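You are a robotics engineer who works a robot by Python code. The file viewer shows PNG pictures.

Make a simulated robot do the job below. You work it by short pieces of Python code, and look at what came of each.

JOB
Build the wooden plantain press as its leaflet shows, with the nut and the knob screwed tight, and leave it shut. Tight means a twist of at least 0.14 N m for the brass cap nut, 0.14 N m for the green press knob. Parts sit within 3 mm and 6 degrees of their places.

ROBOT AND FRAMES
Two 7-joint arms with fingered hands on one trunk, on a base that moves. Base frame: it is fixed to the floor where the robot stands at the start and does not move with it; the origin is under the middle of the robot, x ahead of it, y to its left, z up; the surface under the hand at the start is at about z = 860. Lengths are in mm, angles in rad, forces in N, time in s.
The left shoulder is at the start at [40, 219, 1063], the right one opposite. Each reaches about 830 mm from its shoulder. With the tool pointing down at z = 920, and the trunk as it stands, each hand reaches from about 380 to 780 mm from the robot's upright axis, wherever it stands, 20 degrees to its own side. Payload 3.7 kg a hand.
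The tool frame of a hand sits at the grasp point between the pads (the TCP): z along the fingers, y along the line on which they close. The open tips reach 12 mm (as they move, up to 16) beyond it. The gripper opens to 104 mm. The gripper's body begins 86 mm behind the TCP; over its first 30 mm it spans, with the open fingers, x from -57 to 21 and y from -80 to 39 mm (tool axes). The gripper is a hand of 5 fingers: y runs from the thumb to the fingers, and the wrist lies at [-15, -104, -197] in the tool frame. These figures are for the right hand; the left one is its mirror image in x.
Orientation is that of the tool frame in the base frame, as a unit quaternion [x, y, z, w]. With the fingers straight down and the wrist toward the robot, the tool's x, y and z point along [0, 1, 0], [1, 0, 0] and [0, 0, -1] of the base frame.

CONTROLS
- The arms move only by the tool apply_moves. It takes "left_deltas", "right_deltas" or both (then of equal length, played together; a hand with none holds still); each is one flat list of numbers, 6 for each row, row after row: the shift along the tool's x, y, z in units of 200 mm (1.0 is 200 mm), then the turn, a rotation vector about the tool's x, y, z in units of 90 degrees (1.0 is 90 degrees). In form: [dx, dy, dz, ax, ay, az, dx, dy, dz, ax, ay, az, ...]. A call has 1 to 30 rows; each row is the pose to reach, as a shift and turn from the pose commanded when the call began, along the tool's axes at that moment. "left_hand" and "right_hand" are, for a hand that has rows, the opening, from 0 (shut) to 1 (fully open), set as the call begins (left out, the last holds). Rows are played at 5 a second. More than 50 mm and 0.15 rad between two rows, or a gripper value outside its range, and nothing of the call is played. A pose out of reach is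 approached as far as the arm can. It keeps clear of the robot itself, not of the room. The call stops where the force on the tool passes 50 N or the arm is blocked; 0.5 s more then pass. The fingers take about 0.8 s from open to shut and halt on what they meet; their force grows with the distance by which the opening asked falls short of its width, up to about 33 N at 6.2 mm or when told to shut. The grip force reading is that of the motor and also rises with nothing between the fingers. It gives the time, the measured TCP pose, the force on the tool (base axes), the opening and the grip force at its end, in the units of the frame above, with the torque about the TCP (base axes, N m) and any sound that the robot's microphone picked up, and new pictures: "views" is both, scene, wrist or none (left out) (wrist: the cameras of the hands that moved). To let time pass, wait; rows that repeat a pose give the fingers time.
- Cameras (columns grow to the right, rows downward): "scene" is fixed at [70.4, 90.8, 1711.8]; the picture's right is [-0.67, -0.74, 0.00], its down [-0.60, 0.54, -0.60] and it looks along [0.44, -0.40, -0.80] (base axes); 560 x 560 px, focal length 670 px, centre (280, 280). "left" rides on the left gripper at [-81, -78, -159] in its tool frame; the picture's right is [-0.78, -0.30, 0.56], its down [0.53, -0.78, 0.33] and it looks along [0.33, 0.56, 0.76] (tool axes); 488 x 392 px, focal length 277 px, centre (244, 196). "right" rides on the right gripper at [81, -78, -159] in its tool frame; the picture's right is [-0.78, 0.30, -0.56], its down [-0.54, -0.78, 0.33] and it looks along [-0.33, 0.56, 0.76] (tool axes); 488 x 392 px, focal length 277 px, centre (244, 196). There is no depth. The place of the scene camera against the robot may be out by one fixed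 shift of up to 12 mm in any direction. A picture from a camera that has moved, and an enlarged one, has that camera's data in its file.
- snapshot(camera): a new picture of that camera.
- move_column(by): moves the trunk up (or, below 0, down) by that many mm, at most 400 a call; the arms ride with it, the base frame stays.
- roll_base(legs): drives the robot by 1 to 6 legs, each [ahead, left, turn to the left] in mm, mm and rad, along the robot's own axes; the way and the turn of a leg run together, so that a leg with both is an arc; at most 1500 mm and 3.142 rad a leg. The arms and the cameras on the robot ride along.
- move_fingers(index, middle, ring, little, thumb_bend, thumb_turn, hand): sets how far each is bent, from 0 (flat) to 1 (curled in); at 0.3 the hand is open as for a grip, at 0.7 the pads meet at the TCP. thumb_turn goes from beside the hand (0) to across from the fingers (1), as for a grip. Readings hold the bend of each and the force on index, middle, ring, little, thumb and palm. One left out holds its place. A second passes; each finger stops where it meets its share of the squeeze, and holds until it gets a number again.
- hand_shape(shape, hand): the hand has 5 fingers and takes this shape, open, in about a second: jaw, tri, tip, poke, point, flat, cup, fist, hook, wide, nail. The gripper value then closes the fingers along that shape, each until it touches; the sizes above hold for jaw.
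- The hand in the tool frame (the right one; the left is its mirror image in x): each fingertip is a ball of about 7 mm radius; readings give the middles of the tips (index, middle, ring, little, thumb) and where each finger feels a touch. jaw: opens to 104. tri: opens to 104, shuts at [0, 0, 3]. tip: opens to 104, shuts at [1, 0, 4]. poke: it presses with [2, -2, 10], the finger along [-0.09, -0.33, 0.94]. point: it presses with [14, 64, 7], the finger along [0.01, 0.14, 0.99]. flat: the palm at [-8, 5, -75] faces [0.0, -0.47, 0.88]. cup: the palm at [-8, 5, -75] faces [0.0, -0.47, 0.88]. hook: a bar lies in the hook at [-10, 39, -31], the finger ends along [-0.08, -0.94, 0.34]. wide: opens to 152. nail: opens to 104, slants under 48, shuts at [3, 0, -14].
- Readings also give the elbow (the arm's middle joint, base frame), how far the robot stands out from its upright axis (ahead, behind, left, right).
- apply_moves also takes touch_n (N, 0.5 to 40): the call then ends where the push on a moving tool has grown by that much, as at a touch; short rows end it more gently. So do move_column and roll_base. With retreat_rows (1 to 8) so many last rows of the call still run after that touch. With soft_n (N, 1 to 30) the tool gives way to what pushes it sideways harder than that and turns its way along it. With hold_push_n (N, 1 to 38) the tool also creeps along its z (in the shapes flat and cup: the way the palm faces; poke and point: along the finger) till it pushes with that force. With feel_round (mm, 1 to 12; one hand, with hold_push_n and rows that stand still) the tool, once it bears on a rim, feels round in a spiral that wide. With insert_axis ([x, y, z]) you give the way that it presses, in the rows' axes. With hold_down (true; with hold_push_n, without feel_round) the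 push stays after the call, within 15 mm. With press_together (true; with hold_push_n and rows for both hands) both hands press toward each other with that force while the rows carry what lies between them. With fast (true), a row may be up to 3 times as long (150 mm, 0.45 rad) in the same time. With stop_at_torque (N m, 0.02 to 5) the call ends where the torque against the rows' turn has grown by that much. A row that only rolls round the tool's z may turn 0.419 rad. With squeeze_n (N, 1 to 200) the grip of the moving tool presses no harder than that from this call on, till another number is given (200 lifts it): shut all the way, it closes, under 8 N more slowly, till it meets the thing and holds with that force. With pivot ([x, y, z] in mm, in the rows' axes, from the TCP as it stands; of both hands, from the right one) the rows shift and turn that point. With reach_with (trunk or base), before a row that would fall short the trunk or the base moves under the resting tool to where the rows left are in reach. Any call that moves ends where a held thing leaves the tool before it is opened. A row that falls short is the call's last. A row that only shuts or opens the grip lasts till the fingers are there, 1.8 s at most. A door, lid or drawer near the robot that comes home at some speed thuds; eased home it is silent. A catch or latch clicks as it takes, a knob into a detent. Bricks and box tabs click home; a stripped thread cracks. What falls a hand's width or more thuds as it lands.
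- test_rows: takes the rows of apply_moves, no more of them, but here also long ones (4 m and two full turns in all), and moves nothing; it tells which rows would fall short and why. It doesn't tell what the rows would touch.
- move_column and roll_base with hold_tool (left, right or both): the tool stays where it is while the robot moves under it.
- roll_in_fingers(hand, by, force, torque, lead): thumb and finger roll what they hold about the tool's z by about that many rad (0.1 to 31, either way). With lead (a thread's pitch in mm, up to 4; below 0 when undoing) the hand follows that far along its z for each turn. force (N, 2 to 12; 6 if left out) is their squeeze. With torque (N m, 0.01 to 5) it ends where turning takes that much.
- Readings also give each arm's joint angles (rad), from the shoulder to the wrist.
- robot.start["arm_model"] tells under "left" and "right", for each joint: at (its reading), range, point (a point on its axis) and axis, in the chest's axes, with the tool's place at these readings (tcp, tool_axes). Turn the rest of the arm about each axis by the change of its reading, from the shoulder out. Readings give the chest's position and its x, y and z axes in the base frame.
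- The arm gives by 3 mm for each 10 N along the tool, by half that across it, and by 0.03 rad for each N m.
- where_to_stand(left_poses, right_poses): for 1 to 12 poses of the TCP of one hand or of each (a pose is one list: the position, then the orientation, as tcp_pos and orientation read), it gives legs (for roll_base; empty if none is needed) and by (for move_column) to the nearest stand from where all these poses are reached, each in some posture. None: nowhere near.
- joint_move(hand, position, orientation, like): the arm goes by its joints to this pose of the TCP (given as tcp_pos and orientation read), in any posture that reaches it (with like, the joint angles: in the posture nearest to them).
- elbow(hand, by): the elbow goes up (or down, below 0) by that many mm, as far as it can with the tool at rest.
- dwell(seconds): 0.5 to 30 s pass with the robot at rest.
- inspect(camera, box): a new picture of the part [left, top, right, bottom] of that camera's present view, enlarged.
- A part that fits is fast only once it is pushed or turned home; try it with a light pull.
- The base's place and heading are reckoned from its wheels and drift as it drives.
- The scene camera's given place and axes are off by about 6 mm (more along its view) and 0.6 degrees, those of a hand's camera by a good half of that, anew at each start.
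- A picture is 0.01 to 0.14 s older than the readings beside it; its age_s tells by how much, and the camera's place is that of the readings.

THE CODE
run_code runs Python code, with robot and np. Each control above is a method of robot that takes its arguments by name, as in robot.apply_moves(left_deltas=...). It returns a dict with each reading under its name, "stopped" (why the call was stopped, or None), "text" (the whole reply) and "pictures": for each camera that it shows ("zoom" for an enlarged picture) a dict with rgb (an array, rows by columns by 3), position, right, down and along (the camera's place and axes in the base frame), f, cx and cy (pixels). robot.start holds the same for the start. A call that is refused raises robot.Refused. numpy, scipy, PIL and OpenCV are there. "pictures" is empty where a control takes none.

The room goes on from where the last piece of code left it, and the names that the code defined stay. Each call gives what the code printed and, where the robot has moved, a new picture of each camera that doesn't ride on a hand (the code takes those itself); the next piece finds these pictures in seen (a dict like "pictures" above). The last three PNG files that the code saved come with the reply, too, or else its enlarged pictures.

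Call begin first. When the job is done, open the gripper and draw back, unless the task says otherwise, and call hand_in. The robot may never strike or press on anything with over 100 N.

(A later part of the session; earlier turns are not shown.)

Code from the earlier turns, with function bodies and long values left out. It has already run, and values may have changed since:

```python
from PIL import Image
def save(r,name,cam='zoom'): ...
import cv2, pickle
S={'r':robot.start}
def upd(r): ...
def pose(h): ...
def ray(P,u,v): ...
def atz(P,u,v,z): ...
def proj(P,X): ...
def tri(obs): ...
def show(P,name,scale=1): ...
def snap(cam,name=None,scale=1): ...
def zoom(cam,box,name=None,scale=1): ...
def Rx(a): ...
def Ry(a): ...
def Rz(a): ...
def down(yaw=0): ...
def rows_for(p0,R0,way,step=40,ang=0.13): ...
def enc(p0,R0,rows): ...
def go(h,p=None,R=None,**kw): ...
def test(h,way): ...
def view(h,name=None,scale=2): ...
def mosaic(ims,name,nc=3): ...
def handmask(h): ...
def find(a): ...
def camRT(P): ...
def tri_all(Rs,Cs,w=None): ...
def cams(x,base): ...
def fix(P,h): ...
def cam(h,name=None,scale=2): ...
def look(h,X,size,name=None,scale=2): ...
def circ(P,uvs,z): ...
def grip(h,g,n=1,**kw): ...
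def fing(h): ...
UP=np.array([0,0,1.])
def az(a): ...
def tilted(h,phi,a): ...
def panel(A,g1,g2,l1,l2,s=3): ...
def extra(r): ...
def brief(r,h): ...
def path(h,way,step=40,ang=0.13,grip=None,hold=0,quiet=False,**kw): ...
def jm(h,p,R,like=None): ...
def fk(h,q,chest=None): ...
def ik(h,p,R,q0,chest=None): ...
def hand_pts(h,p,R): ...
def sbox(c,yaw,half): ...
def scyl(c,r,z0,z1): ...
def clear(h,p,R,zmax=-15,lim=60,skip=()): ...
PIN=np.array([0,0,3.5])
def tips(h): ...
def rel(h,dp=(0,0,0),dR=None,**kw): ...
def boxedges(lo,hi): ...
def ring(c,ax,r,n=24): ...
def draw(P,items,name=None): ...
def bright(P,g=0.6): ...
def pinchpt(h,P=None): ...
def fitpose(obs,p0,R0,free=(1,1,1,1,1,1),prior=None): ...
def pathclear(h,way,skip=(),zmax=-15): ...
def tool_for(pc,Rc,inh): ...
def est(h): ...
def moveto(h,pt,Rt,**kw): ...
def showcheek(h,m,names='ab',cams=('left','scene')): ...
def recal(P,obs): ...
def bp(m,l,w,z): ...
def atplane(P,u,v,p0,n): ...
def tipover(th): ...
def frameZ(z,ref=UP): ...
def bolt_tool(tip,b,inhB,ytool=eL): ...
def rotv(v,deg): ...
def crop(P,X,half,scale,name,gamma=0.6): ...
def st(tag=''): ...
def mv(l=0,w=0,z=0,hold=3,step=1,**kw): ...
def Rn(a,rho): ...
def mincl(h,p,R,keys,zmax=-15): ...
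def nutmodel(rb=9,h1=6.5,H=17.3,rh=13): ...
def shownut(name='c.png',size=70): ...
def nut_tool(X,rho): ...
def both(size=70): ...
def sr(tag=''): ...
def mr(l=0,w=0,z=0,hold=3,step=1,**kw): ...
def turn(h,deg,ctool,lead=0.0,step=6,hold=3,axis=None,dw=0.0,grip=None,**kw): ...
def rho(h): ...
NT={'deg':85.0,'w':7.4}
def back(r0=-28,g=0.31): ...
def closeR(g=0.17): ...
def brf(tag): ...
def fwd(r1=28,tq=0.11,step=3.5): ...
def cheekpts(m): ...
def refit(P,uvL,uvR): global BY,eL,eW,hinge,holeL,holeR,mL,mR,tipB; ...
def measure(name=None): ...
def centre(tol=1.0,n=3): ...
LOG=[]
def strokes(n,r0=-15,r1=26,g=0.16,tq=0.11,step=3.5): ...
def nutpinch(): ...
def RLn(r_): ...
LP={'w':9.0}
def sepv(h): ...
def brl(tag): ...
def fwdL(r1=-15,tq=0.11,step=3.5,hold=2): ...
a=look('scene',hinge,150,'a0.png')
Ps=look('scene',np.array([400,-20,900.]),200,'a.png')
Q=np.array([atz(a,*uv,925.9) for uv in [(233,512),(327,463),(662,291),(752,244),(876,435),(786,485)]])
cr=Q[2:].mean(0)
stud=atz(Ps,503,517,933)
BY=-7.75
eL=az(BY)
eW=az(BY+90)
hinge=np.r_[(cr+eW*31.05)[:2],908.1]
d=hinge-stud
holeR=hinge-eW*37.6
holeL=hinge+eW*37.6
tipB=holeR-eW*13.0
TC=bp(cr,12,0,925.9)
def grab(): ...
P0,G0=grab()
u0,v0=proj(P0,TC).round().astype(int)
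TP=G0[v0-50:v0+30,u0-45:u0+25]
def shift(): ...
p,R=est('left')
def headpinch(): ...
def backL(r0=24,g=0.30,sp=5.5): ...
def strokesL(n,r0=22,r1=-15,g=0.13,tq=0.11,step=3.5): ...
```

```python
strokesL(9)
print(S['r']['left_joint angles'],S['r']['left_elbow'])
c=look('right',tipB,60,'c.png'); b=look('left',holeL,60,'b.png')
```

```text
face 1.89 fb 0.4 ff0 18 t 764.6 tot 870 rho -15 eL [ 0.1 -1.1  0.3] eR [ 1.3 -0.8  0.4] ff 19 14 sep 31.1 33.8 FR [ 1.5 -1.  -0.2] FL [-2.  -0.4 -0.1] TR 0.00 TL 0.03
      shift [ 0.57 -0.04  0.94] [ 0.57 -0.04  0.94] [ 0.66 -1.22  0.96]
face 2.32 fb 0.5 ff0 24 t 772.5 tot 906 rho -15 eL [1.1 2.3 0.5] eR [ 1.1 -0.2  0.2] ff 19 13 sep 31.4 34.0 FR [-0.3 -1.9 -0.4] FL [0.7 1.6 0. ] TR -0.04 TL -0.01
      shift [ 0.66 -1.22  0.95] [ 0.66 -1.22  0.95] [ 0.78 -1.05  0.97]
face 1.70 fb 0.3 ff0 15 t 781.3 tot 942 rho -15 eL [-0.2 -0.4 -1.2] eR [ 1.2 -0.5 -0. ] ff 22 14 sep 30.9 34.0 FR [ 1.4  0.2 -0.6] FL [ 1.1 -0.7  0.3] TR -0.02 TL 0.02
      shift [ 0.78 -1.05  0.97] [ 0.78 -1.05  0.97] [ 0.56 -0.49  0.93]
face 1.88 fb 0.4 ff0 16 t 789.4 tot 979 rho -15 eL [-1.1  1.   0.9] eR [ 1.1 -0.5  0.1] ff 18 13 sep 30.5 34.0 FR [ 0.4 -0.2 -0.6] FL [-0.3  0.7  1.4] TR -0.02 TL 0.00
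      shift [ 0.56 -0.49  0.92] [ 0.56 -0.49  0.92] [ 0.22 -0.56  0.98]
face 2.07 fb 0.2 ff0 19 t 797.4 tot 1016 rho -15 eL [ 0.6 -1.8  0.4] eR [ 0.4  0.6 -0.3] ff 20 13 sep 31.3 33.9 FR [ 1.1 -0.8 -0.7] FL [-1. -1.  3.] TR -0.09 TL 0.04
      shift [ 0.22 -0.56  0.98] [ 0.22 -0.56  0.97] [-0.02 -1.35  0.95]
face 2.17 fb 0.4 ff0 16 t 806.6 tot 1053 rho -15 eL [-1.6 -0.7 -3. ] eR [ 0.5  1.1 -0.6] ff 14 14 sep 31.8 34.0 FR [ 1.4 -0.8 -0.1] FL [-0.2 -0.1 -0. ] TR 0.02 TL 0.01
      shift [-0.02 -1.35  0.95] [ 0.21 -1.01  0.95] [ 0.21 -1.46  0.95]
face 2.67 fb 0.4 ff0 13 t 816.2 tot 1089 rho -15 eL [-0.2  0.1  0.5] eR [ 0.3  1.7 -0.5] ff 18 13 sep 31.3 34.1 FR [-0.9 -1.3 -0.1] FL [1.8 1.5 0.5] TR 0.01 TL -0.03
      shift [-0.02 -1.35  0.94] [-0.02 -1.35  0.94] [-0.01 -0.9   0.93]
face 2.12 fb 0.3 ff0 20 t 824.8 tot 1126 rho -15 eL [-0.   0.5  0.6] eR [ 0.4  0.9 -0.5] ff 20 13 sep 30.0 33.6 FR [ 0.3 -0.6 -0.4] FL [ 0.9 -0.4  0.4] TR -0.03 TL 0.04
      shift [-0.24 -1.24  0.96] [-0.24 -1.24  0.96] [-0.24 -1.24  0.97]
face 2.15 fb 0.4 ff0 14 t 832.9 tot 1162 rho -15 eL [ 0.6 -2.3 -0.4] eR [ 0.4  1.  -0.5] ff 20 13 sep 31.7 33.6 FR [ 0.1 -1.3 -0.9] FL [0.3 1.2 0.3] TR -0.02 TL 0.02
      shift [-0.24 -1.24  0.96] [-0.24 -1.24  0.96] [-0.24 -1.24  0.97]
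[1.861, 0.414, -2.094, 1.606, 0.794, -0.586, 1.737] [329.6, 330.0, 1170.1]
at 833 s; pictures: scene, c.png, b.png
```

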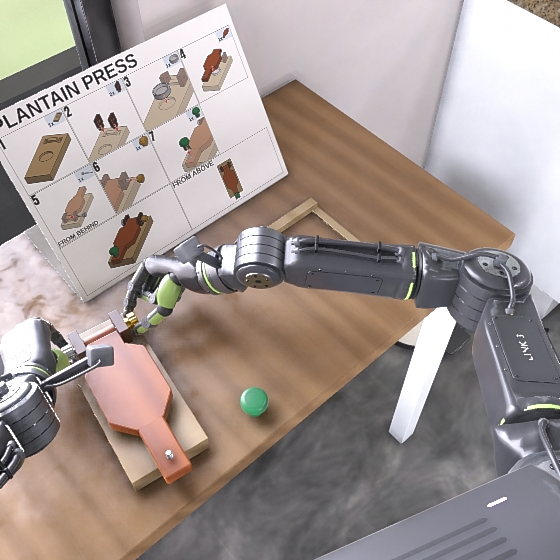

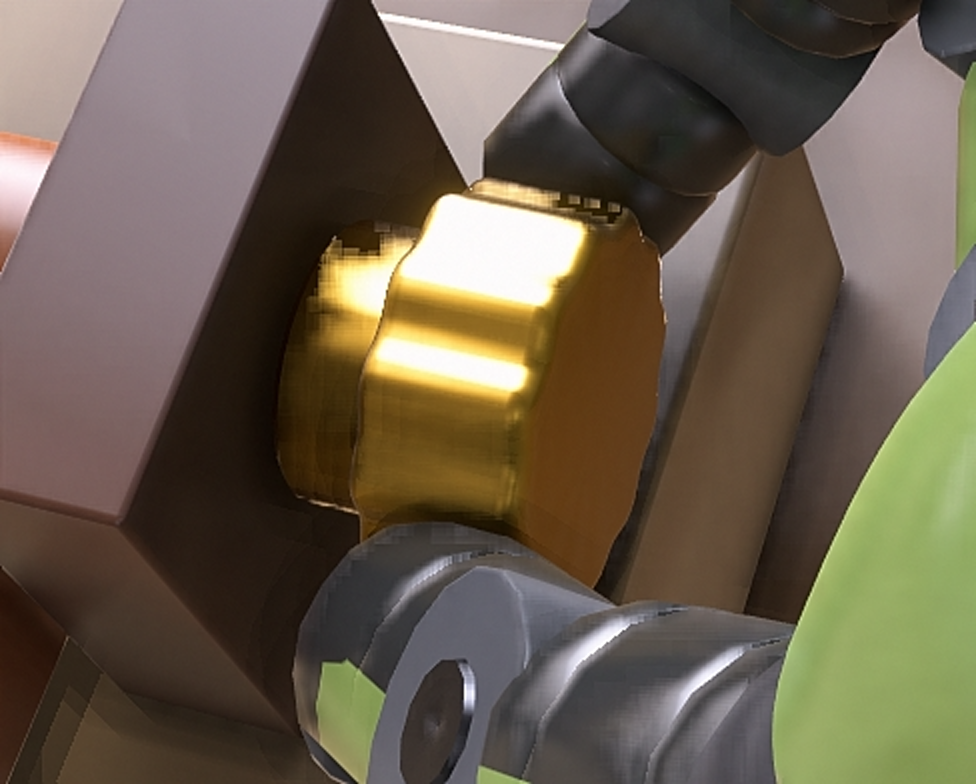

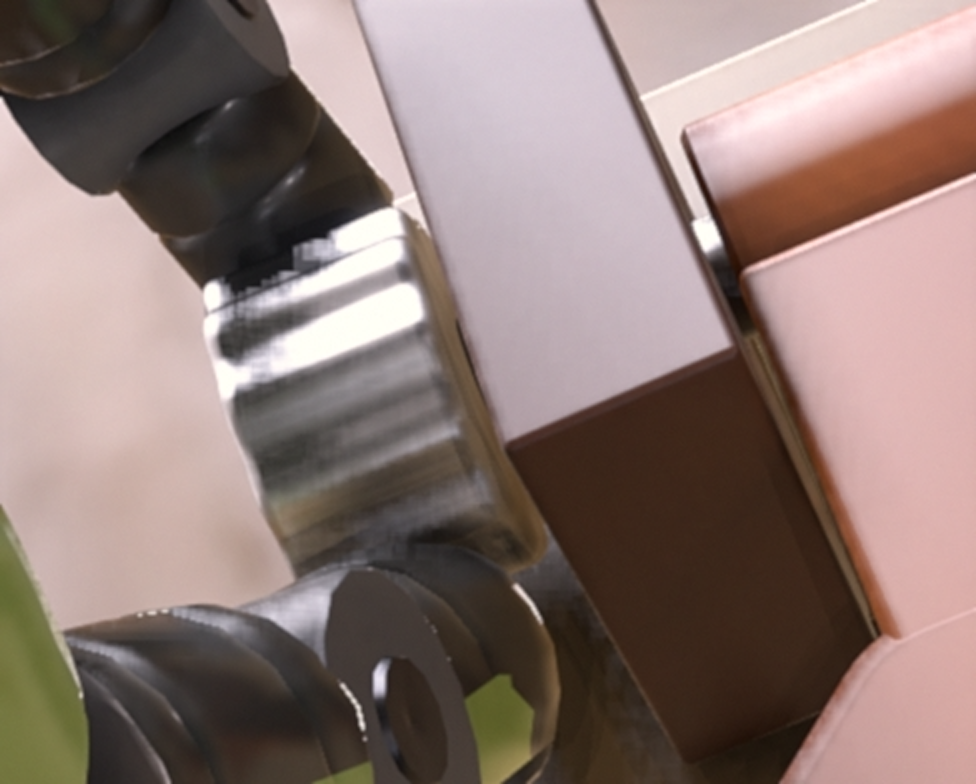

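```python
LP['w']-=0.8
backL(4,0.34)
r=upd(robot.elbow(hand='left',by=-100)); extra(r); print(r['left_joint angles'],r['left_elbow'],shift())
strokesL(7,step=3.0)
print(S['r']['left_joint angles'],S['r']['left_elbow'])
c=look('right',tipB,60,'c.png'); b=look('left',holeL,60,'b.png')
```

```text
[1.484, 0.37, -1.417, 1.304, 1.21, -1.063, 0.951] [344.7, 317.0, 1077.8] [-0.24 -1.24  0.96]
face 1.88 fb 0.1 ff0 16 t 846.6 tot 1199 rho -15 eL [-3.3  0.8  1.2] eR [ 0.3  0.8 -0.4] ff 19 13 sep 30.7 34.2 FR [ 0.6 -0.6 -0.3] FL [-0.7 -1.1  2.6] TR -0.02 TL 0.02
      shift [-0.24 -1.24  0.95] [-0.24 -1.24  0.95] [-0.24 -1.24  0.94]
face 2.96 fb 0.4 ff0 19 t 855.9 tot 1236 rho -15 eL [ 0.2 -2.5 -0.3] eR [ 0.4  1.2 -0.3] ff 16 14 sep 30.4 32.7 FR [ 1.2 -1.9 -0.4] FL [-1.9 -0.4  3.1] TR -0.05 TL 0.00
      shift [-0.24 -1.24  0.94] [-0.24 -1.24  0.93] [-0.37 -2.32  0.91]
face 2.49 fb 0.5 ff0 18 t 865.8 tot 1272 rho -15 eL [-0.5  0.5  2.3] eR [ 0.4  1.1 -0.4] ff 14 13 sep 32.4 33.0 FR [ 0.6 -1.3 -1. ] FL [ 0.7 -0.6  3.1] TR -0.04 TL 0.03
      shift [-0.03 -1.8   0.92] [-0.03 -1.8   0.92] [-0.25 -1.69  0.94]
face 2.25 fb 0.9 ff0 22 t 875.0 tot 1309 rho -15 eL [ 0.8  1.2 -1.5] eR [ 0.4  1.3 -0.7] ff 20 14 sep 30.3 33.7 FR [ 0.3 -0.5 -0.6] FL [-0.1 -0.1 -1.2] TR 0.00 TL -0.03
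      shift [-0.25 -1.69  0.95] [-0.25 -1.69  0.95] [-0.24 -1.24  0.94]
face 2.26 fb 0.3 ff0 20 t 884.2 tot 1345 rho -15 eL [ 0.2  0.3 -0.1] eR [ 0.6  1.3 -0.4] ff 20 14 sep 30.3 33.7 FR [ 0.4 -0.7 -0.7] FL [-0.   1.  -0.3] TR -0.00 TL 0.06
      shift [-0.24 -1.24  0.94] [-0.24 -1.24  0.94] [-0.24 -1.24  0.95]
face 2.07 fb 0.2 ff0 22 t 892.6 tot 1382 rho -15 eL [-0.5  0.6 -0.4] eR [0.1 0.8 0.1] ff 22 13 sep 31.4 34.0 FR [ 0.  -0.4 -0.2] FL [-0.1 -0.3  0.1] TR -0.02 TL -0.01
      shift [-0.24 -1.24  0.95] [-0.24 -1.24  0.95] [-0.24 -1.24  0.95]
face 2.08 fb 0.4 ff0 24 t 901.8 tot 1418 rho -14 eL [ 1.6 -0.7 -0.3] eR [-0.1  0.6 -0. ] ff 21 13 sep 31.2 33.7 FR [ 0.2 -0.8 -0.4] FL [-0.7 -0.7 -0.3] TR -0.00 TL 0.01
      shift [-0.24 -1.24  0.95] [-0.24 -1.24  0.95] [-0.02 -1.35  0.95]
[1.604, 0.492, -1.686, 1.595, 0.833, -0.796, 1.391] [328.9, 352.6, 1094.8]
at 902 s; pictures: scene, c.png, b.png
```

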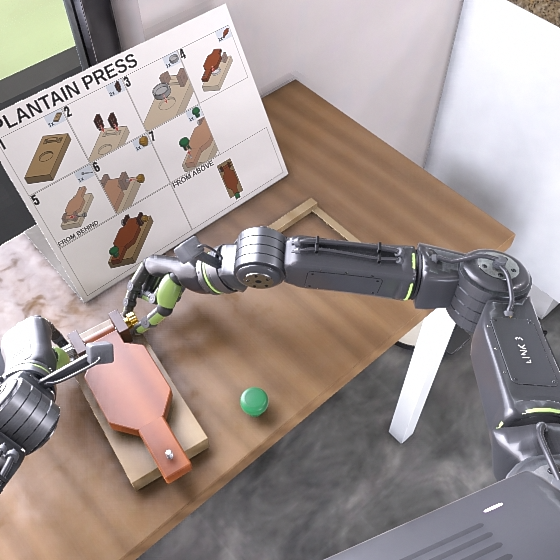

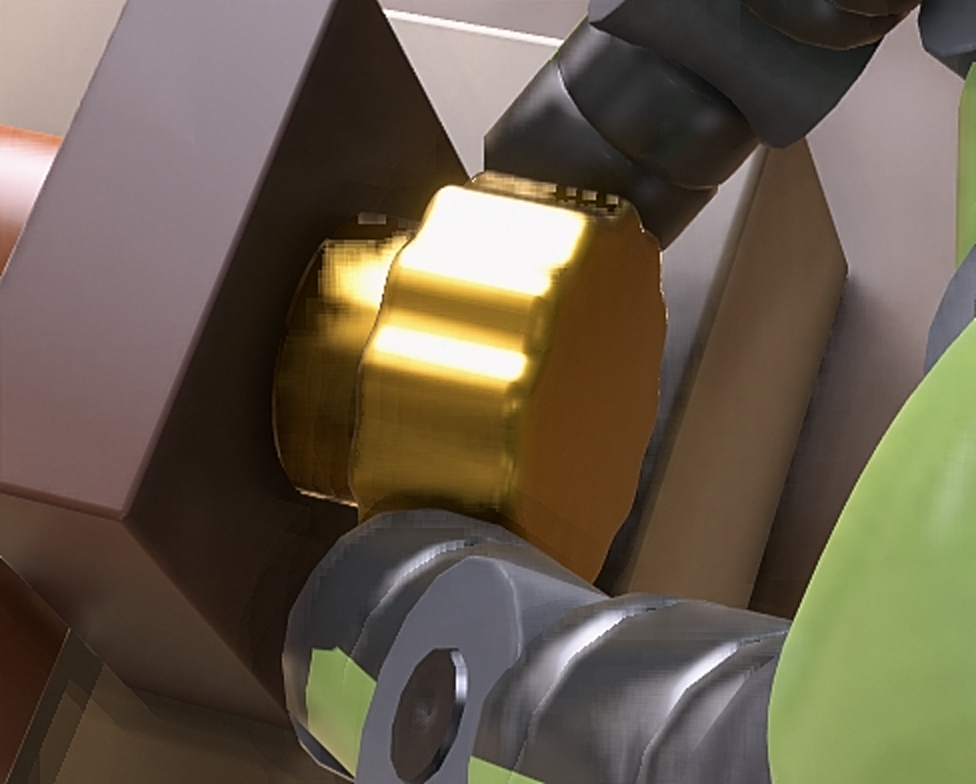

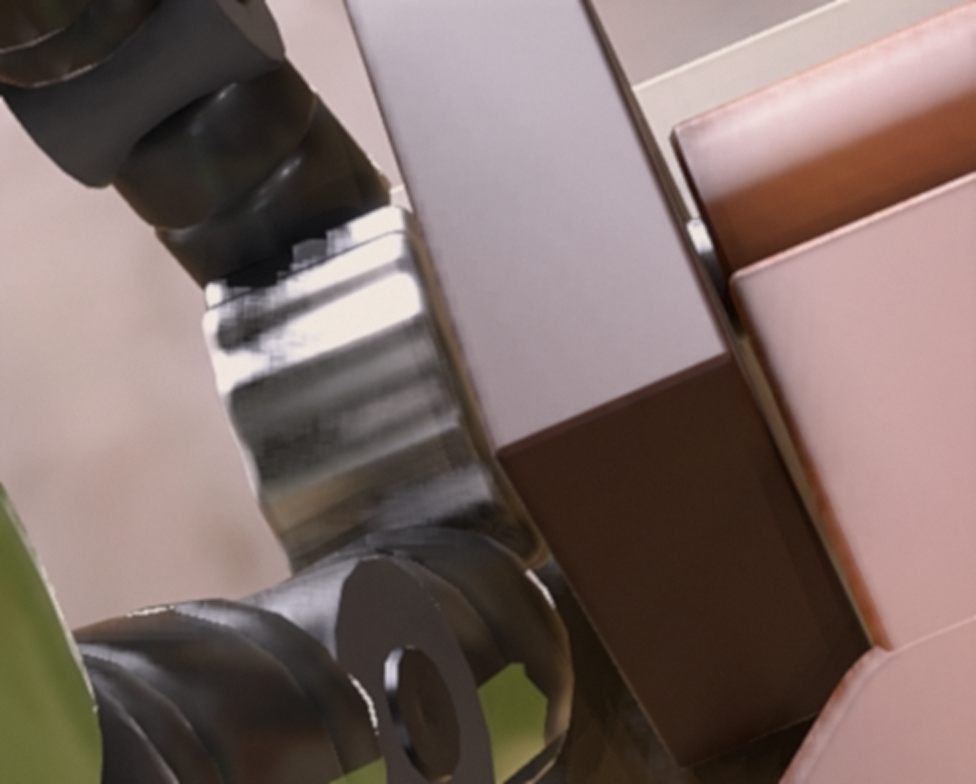

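```python
ok=strokesL(7,step=3.0)
print(ok,S['r']['left_joint angles'],S['r']['left_elbow'])
c=look('right',tipB,60,'c.png'); b=look('left',holeL,60,'b.png')
```

```text
face 2.68 fb 0.4 ff0 14 t 910.9 tot 1454 rho -15 eL [-0.  -0.5  0.1] eR [-0.1  1.3 -0.2] ff 21 12 sep 31.2 34.3 FR [-0.2 -1.7 -0.6] FL [ 0.8  1.1 -0.3] TR 0.02 TL 0.02
      shift [-0.02 -1.35  0.95] [-0.02 -1.35  0.9 ] [-1.16 -1.71  0.96]
face 2.57 fb 0.4 ff0 16 t 919.8 tot 1491 rho -15 eL [ 0.2 -1.3  0.4] eR [-0.2  0.8 -0.2] ff 27 12 sep 32.2 34.6 FR [-0.5 -1.3 -0.4] FL [-0.4  0.8  1.2] TR -0.02 TL 0.03
      shift [-1.16 -1.71  0.97] [-1.16 -1.71  0.97] [-0.93 -1.82  0.94]
face 2.59 fb 0.4 ff0 19 t 928.2 tot 1528 rho -15 eL [-0.8  2.   1.9] eR [-0.4  1.1  0.2] ff 20 13 sep 29.1 34.3 FR [ 0.2 -0.7  0. ] FL [-1.3 -0.8  4. ] TR -0.01 TL 0.06
      shift [-0.93 -1.82  0.94] [-0.93 -1.82  0.94] [-0.93 -1.82  0.94]
face 2.49 fb 0.4 ff0 24 t 938.2 tot 1564 rho -15 eL [-0.6  1.3  0.7] eR [-0.2  1.1  0.1] ff 18 13 sep 31.8 35.3 FR [ 0.7 -0.8 -0.5] FL [-0.9 -0.2  0.7] TR -0.03 TL 0.02
      shift [-0.93 -1.82  0.93] [-0.93 -1.82  0.93] [-0.93 -1.82  0.94]
face 2.41 fb 0.5 ff0 21 t 947.5 tot 1600 rho -14 eL [-0.2  0.7  1.9] eR [-0.4  0.8  0.1] ff 20 13 sep 30.2 33.7 FR [-0.2 -0.6 -0.6] FL [-0.7 -1.   2. ] TR -0.05 TL 0.03
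      shift [-0.93 -1.82  0.92] [-0.93 -1.82  0.92] [-1.04 -1.54  0.92]
   !! stopped in row 12 (left hand): the torque grew by the amount asked; the commanded pose is now the measured one
face 3.14 fb 0.5 ff0 18 t 956.7 tot 1632 rho -10 eL [ 0.3  0.9 -0.3] eR [0.1 1.  0.4] ff 15 13 sep 30.3 31.5 FR [-0.4 -0.7 -0.6] FL [ 0.1  0.2 -0. ] TR -0.09 TL 0.13
      shift [-1.04 -1.54  0.93] [-0.82 -1.65  0.9 ] [-0.48 -2.04  0.95]
False [1.833, 0.414, -2.004, 1.532, 1.073, -0.628, 1.454] [330.5, 331.2, 1159.2]
at 957 s; pictures: scene, c.png, b.png
```

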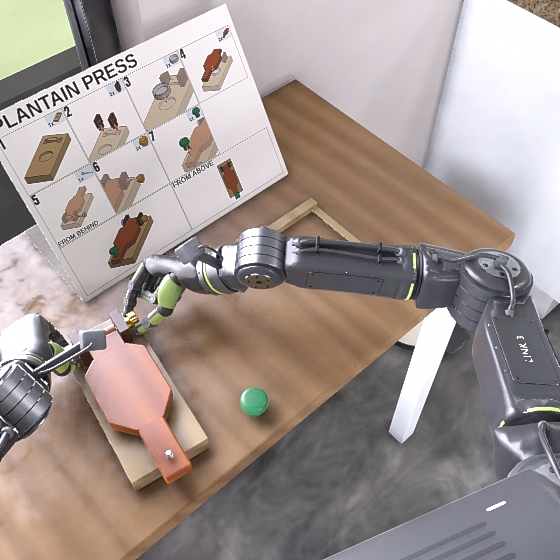

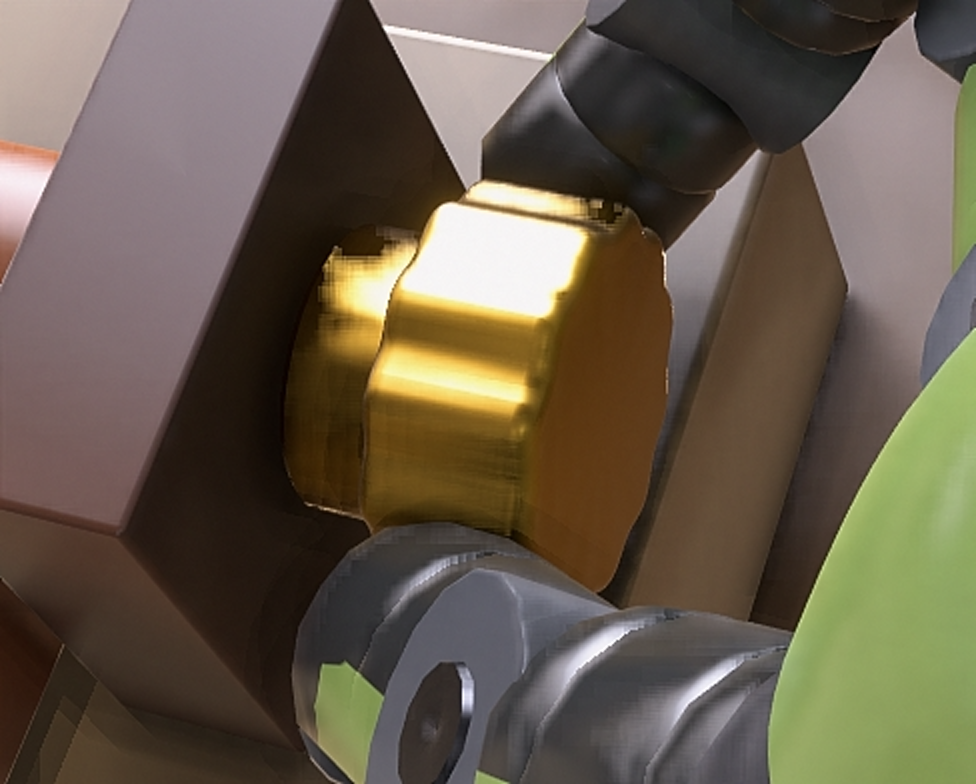

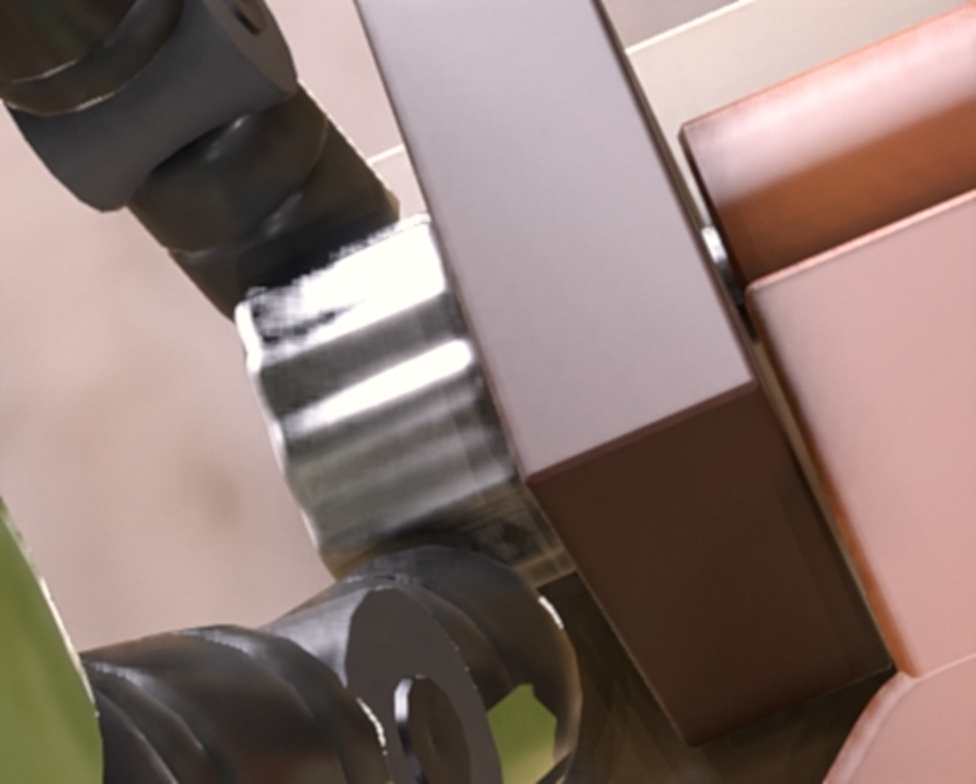

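```python
def tq(n=5,ax=None):
    ax=eW if ax is None else ax; L=[];R_=[]
    for i in range(n):
        r=upd(robot.dwell(seconds=0.5)); L.append(np.array(r['left_moment'])@ax); R_.append(np.array(r['right_moment'])@ax); extra(r)
    r=S['r']; print('  TL %.3f TR %.3f'%(np.mean(L),np.mean(R_)),'ffL',r['left_finger forces'][0],'ffR',r['right_finger forces'][0],'sep %.1f %.1f'%(sepv('left'),sepv('right')),'FL',r['left_mean force'],'FR',r['right_mean force'],'rhoL %.1f rhoR %.1f'%(rho('left'),rho('right')))
    return np.mean(L),np.mean(R_)
tq()
backL(16,0.30); tq(3)
upd(robot.apply_moves(right_deltas=[0.]*30,right_hand=0.10,squeeze_n=21)); tq(3)
upd(robot.apply_moves(left_deltas=[0.]*24,left_hand=0.10)); tq(3)
c=look('right',tipB,60,'c.png'); b=look('left',holeL,60,'b.png')
```

```text
TL 0.104 TR -0.096 ffL 19.6 ffR 12.3 sep 30.9 31.5 FL [-1.65, -0.19, 1.22] FR [-0.24, -0.04, 0.21] rhoL -9.6 rhoR 3.5
  TL 0.013 TR -0.015 ffL 0.0 ffR 13.0 sep 48.2 32.0 FL [-0.04, 0.11, 0.03] FR [-0.23, 0.76, -0.3] rhoL 16.0 rhoR 3.5
  TL 0.003 TR -0.005 ffL 0.1 ffR 18.8 sep 48.2 32.7 FL [-0.05, -0.12, -0.18] FR [0.28, 0.05, 0.47] rhoL 16.1 rhoR 3.7
  TL 0.000 TR 0.010 ffL 23.4 ffR 18.7 sep 30.7 33.4 FL [0.62, -0.22, 0.45] FR [0.03, -0.19, 0.49] rhoL 16.0 rhoR 3.6
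at 970 s; pictures: scene, c.png, b.png
```

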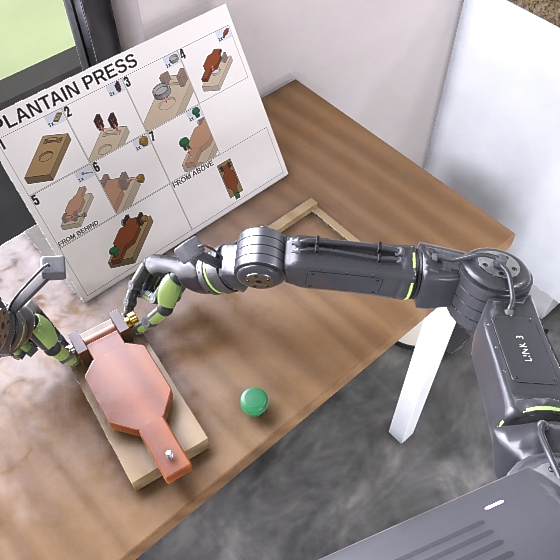

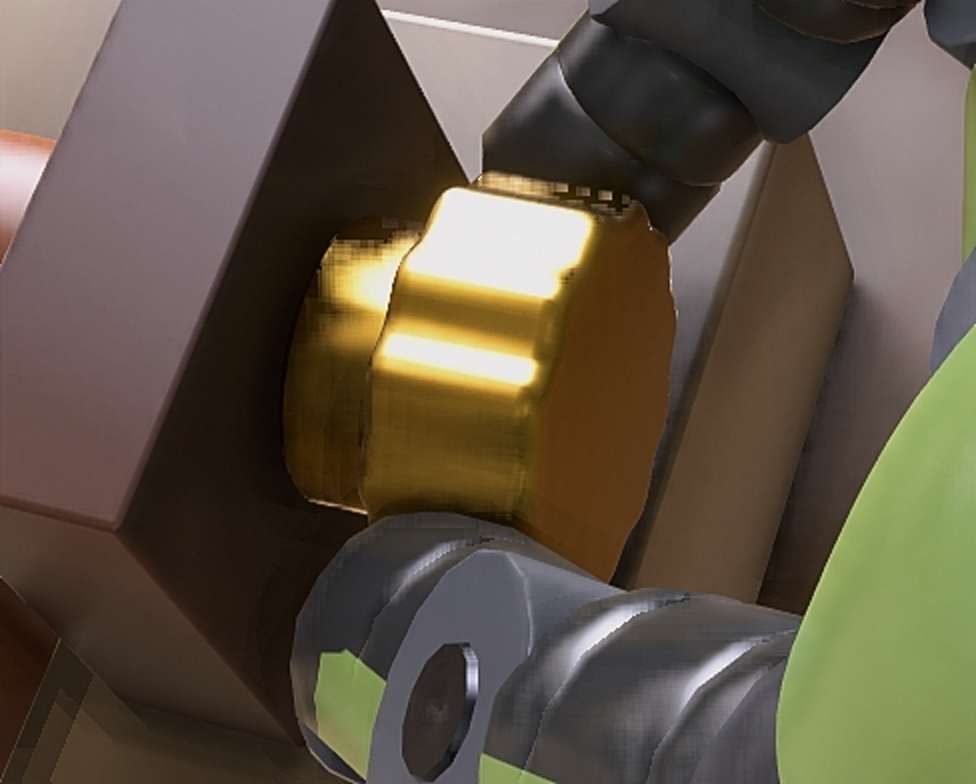

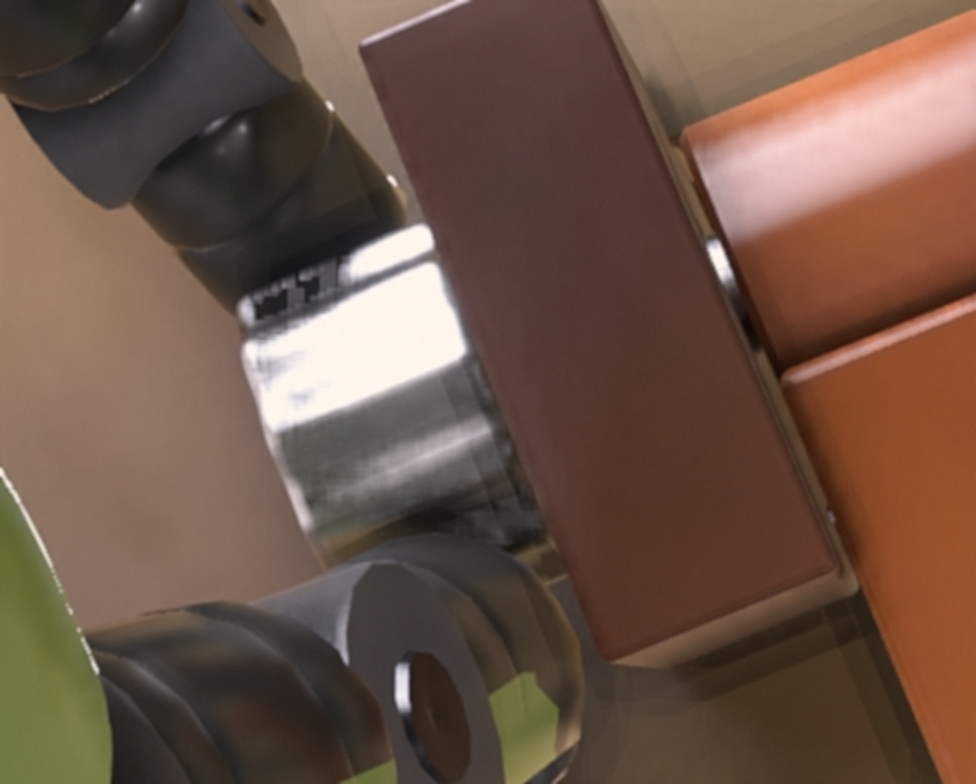

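```python
for i in range(10):
    r=fwdL(rho('left')-3,tq=None,step=1.5,hold=1)
    tl,tr=tq(3)
    if min(tl,-tr)>0.21 or max(tl,-tr)>0.3 or sepv('right')<29.5: break
c=look('right',tipB,60,'c.png'); b=look('left',holeL,60,'b.png')
```

```text
TL 0.040 TR -0.050 ffL 22.0 ffR 18.8 sep 30.2 32.2 FL [0.29, 0.92, 0.86] FR [0.59, -0.14, -0.36] rhoL 13.2 rhoR 3.6
  TL 0.105 TR -0.077 ffL 21.3 ffR 19.1 sep 30.2 32.2 FL [-0.43, 2.27, 1.15] FR [0.49, -1.61, -0.04] rhoL 10.1 rhoR 3.5
  TL 0.124 TR -0.135 ffL 22.8 ffR 19.7 sep 30.8 32.2 FL [0.89, 1.47, 0.78] FR [-0.36, -1.2, 0.0] rhoL 7.2 rhoR 3.3
  TL 0.118 TR -0.096 ffL 25.5 ffR 18.2 sep 30.7 32.4 FL [-0.24, 2.23, 1.72] FR [0.11, 0.11, -0.87] rhoL 4.6 rhoR 3.5
  TL 0.147 TR -0.164 ffL 24.9 ffR 18.7 sep 30.7 32.4 FL [-0.42, 1.94, 0.59] FR [0.29, 0.18, -0.52] rhoL 1.2 rhoR 3.5
  TL 0.178 TR -0.165 ffL 25.3 ffR 19.4 sep 30.7 32.4 FL [-0.55, 2.78, 1.98] FR [0.85, 0.27, -0.03] rhoL -1.4 rhoR 3.3
  TL 0.178 TR -0.198 ffL 25.7 ffR 18.9 sep 31.1 34.2 FL [-0.55, 0.8, 0.76] FR [0.13, 0.36, -0.3] rhoL -4.6 rhoR 3.3
  TL 0.177 TR -0.169 ffL 27.4 ffR 19.5 sep 31.1 33.2 FL [1.43, 1.26, 0.87] FR [0.12, 0.11, -0.13] rhoL -7.6 rhoR 3.3
  TL 0.171 TR -0.157 ffL 26.8 ffR 20.2 sep 31.0 32.8 FL [0.17, 0.46, 1.11] FR [0.14, 0.56, 0.66] rhoL -10.6 rhoR 3.3
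  TL 0.083 TR -0.068 ffL 25.9 ffR 18.5 sep 30.4 31.4 FL [-0.32, 0.48, 0.71] FR [0.58, 0.94, 5.39] rhoL -13.6 rhoR 3.4
at 994 s; pictures: scene, c.png, b.png
```

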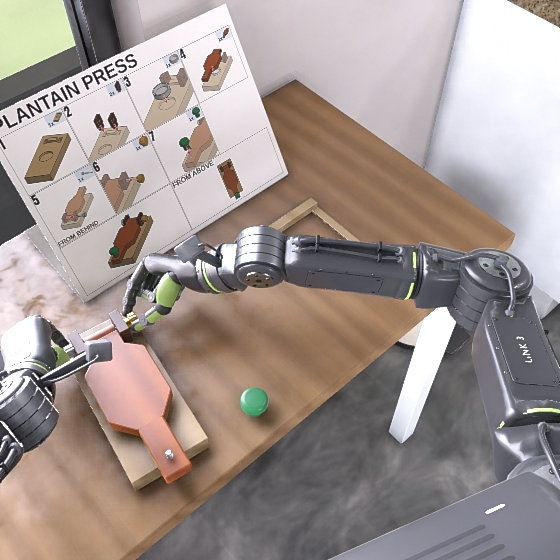

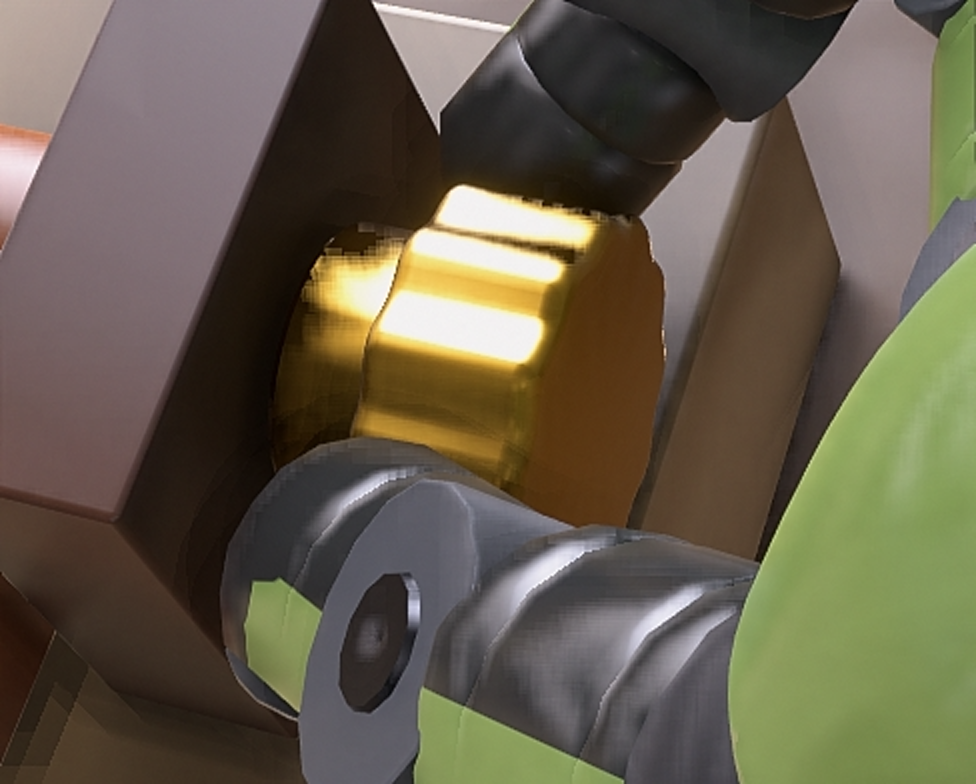

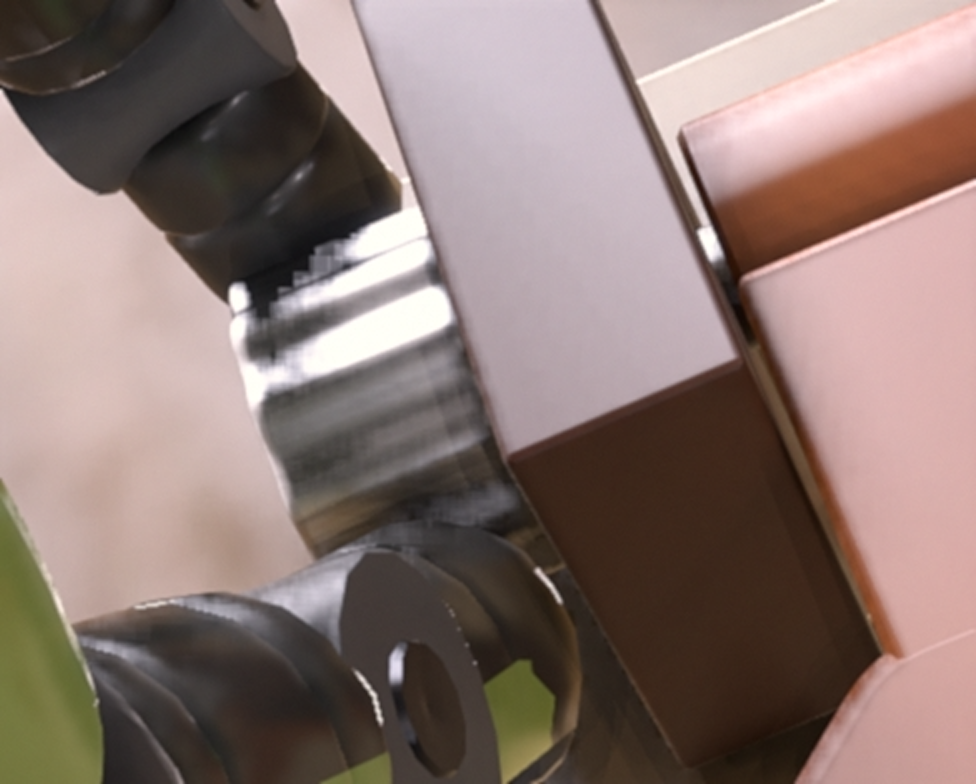

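```python
grip('right',0.36,4,squeeze_n=200)
mr(0,-8,1,step=4)
s=shift(); print(s)
sh=eL*s[0]+eW*s[1]
holeR=holeR+sh; holeL=holeL+sh; hinge=hinge+sh; tipB=tipB+sh; LP['w']=9.3; LP['deg0']=NT['deg']
m=measure(); print(m); NT['face']=m[1]-18.9
A=62
def nutpinch(): return holeR-eW*(NT['face']+12.6)-eL*0.2-UP*0.3
R=Rn(A,4); clear('right',nutpinch()-R@PIN,R); print('cam',nutpinch()+R@[81,-78,-159], pose('left')[0]+pose('left')[1]@[-81,-78,-159])
r=moveto('right',nutpinch()-eW*6-R@PIN,R,step=6,ang=0.07)
centre(0.8,5); brf('centred')
c=look('right',tipB,60,'c.png'); a=look('scene',hinge,150,'a.png')
```

```text
right tip open 39.1 ff 0.1 bend [0.55, 0.93, 0.95, 0.97, 0.56, 1.0] forces [0.0, 0.1, 0.1, 0.0, 0.1, 0.1] 
    tips [[-0.6, 26.1, 4.2], [-9.0, -3.4, -47.4], [-24.9, -8.4, -54.9], [-37.3, -8.1, -62.8], [0.1, -27.7, 2.7]] stopped None
mr (0, -8, 1) nut l,w,z [0.3 0.8 3.5] FR [0.05, -0.03, 0.03] MR [-0.04, 0.02, -0.01] FL [0.64, 0.9, 1.72] ML [0.01, 0.0, -0.03] open 39.1
[ 0.09 -1.63  0.95]
(np.float64(2.0992764581304093), np.float64(20.28718903967197), np.float64(-12.961450033873616), np.float64(12.111006883793888))
  clear {'table': (43, [-54, 6, -20]), 'base': (38, [2, 38, -16]), 'block': (58, [12, 32, -16]), 'chR': (28, [10, -30, -16]), 'lever': (24, [10, -40, -16]), 'lever2': (41, [10, -40, -16])}
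cam [ 537.802  -87.987 1091.222] [ 495.247   -5.602 1067.523]
right t=999.4 pos [601.9, -101.2, 910.3] F [0.0, -0.4, 0.0] M [-0.03, 0.0, 0.0] open 39.1 ff 0.0 q [1.4, 0.69, -1.33, 1.61, 1.11, -1.04, 1.28]
   err [-0.3  0.1 -0.9] ang [ 0.22 -0.1  -0.23]
centred t 1000.7 tot 1662 rho 4 e [0.8 0.6 0. ] ff 0.0 0.1 FR [0.3 0.1 0. ] FL [0.4 0.8 1.8] TR -0.02 TL -0.02
at 1001 s; pictures: scene, c.png, a.png
```

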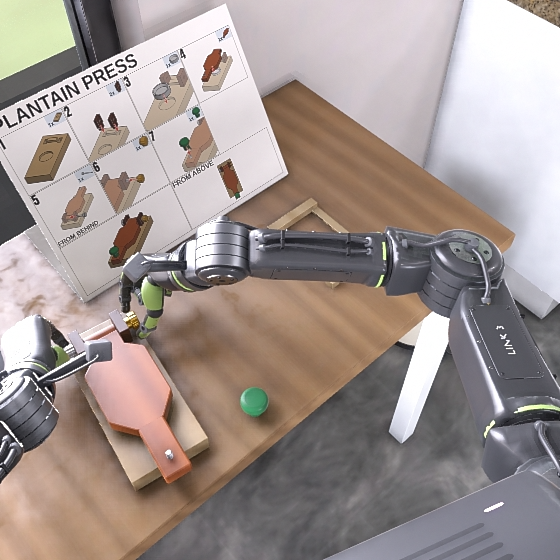

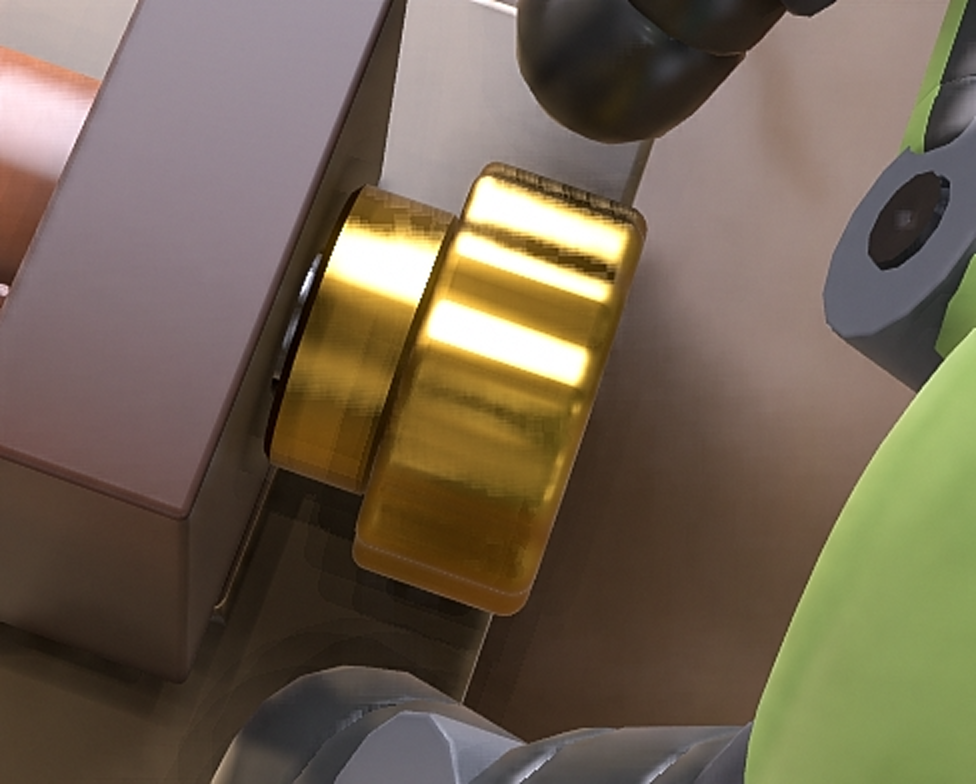

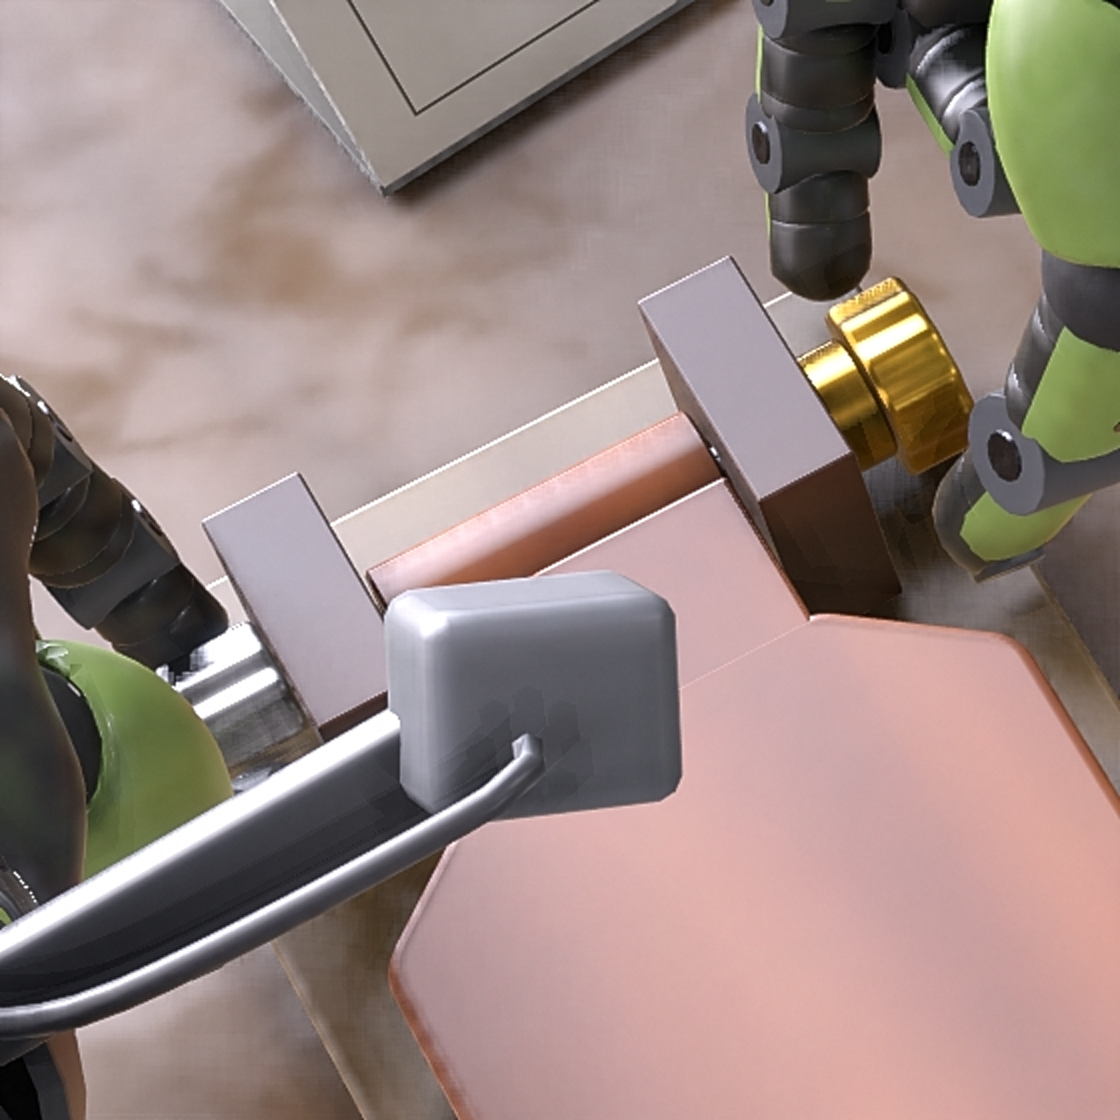

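```python
backL(18,0.30)
upd(robot.apply_moves(right_deltas=[0.]*24,right_hand=0.10,squeeze_n=30))
upd(robot.apply_moves(left_deltas=[0.]*24,left_hand=0.07)); tq(3)
c0=look('right',tipB,60,'c0.png')
for i in range(10):
    r=fwdL(rho('left')-(3 if i<3 else 2.2),tq=None,step=1.5,hold=1)
    tl,tr=tq(3)
    if (tl-tr)/2>0.225 or max(tl,-tr)>0.3 or sepv('right')<29.5 or np.linalg.norm(S['r']['right_mean force'])>5: break
c=look('right',tipB,60,'c.png'); b=look('left',holeL,60,'b.png')
```

```text
TL 0.048 TR -0.032 ffL 30.0 ffR 26.8 sep 29.6 32.0 FL [-1.07, -0.03, 0.08] FR [-2.38, 0.56, 0.36] rhoL 17.5 rhoR 3.9
  TL 0.104 TR -0.088 ffL 30.0 ffR 27.2 sep 31.4 30.8 FL [-1.13, -1.28, 0.47] FR [-1.04, 1.48, 0.1] rhoL 15.1 rhoR 3.8
  TL 0.181 TR -0.135 ffL 30.0 ffR 27.8 sep 31.4 31.3 FL [-0.73, -1.27, 0.6] FR [-0.79, 1.87, 0.16] rhoL 12.3 rhoR 3.8
  TL 0.197 TR -0.198 ffL 29.6 ffR 28.3 sep 31.4 31.3 FL [-0.57, -0.87, 0.65] FR [-0.17, 2.01, -0.08] rhoL 9.2 rhoR 3.5
  TL 0.207 TR -0.207 ffL 30.0 ffR 28.7 sep 31.4 31.3 FL [-1.28, -1.61, 0.6] FR [0.09, 2.53, 0.13] rhoL 7.0 rhoR 3.6
  TL 0.133 TR -0.122 ffL 26.7 ffR 27.0 sep 31.1 32.1 FL [-0.59, -0.99, 0.83] FR [-0.7, 1.37, -0.03] rhoL 4.8 rhoR 3.7
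  TL 0.145 TR -0.131 ffL 26.6 ffR 27.4 sep 30.8 32.1 FL [-1.89, -1.08, 2.85] FR [-0.45, 1.1, -0.24] rhoL 2.4 rhoR 3.7
  TL 0.197 TR -0.159 ffL 25.7 ffR 27.8 sep 30.8 32.5 FL [-2.58, -0.55, 1.47] FR [-0.3, 1.06, 0.01] rhoL 0.3 rhoR 3.6
  TL 0.186 TR -0.208 ffL 25.5 ffR 28.1 sep 30.5 32.5 FL [-1.71, -0.39, 3.19] FR [-0.51, 0.48, -0.32] rhoL -1.9 rhoR 3.6
  TL 0.207 TR -0.220 ffL 26.6 ffR 28.2 sep 30.0 32.5 FL [-0.86, -1.72, 3.43] FR [-0.35, 0.93, -0.36] rhoL -4.1 rhoR 3.5
  TL 0.191 TR -0.227 ffL 26.5 ffR 27.8 sep 30.0 31.3 FL [-0.69, -0.47, 1.51] FR [-0.5, 0.5, -0.35] rhoL -6.1 rhoR 3.5
at 1033 s; pictures: scene, c0.png, c.png, b.png
```

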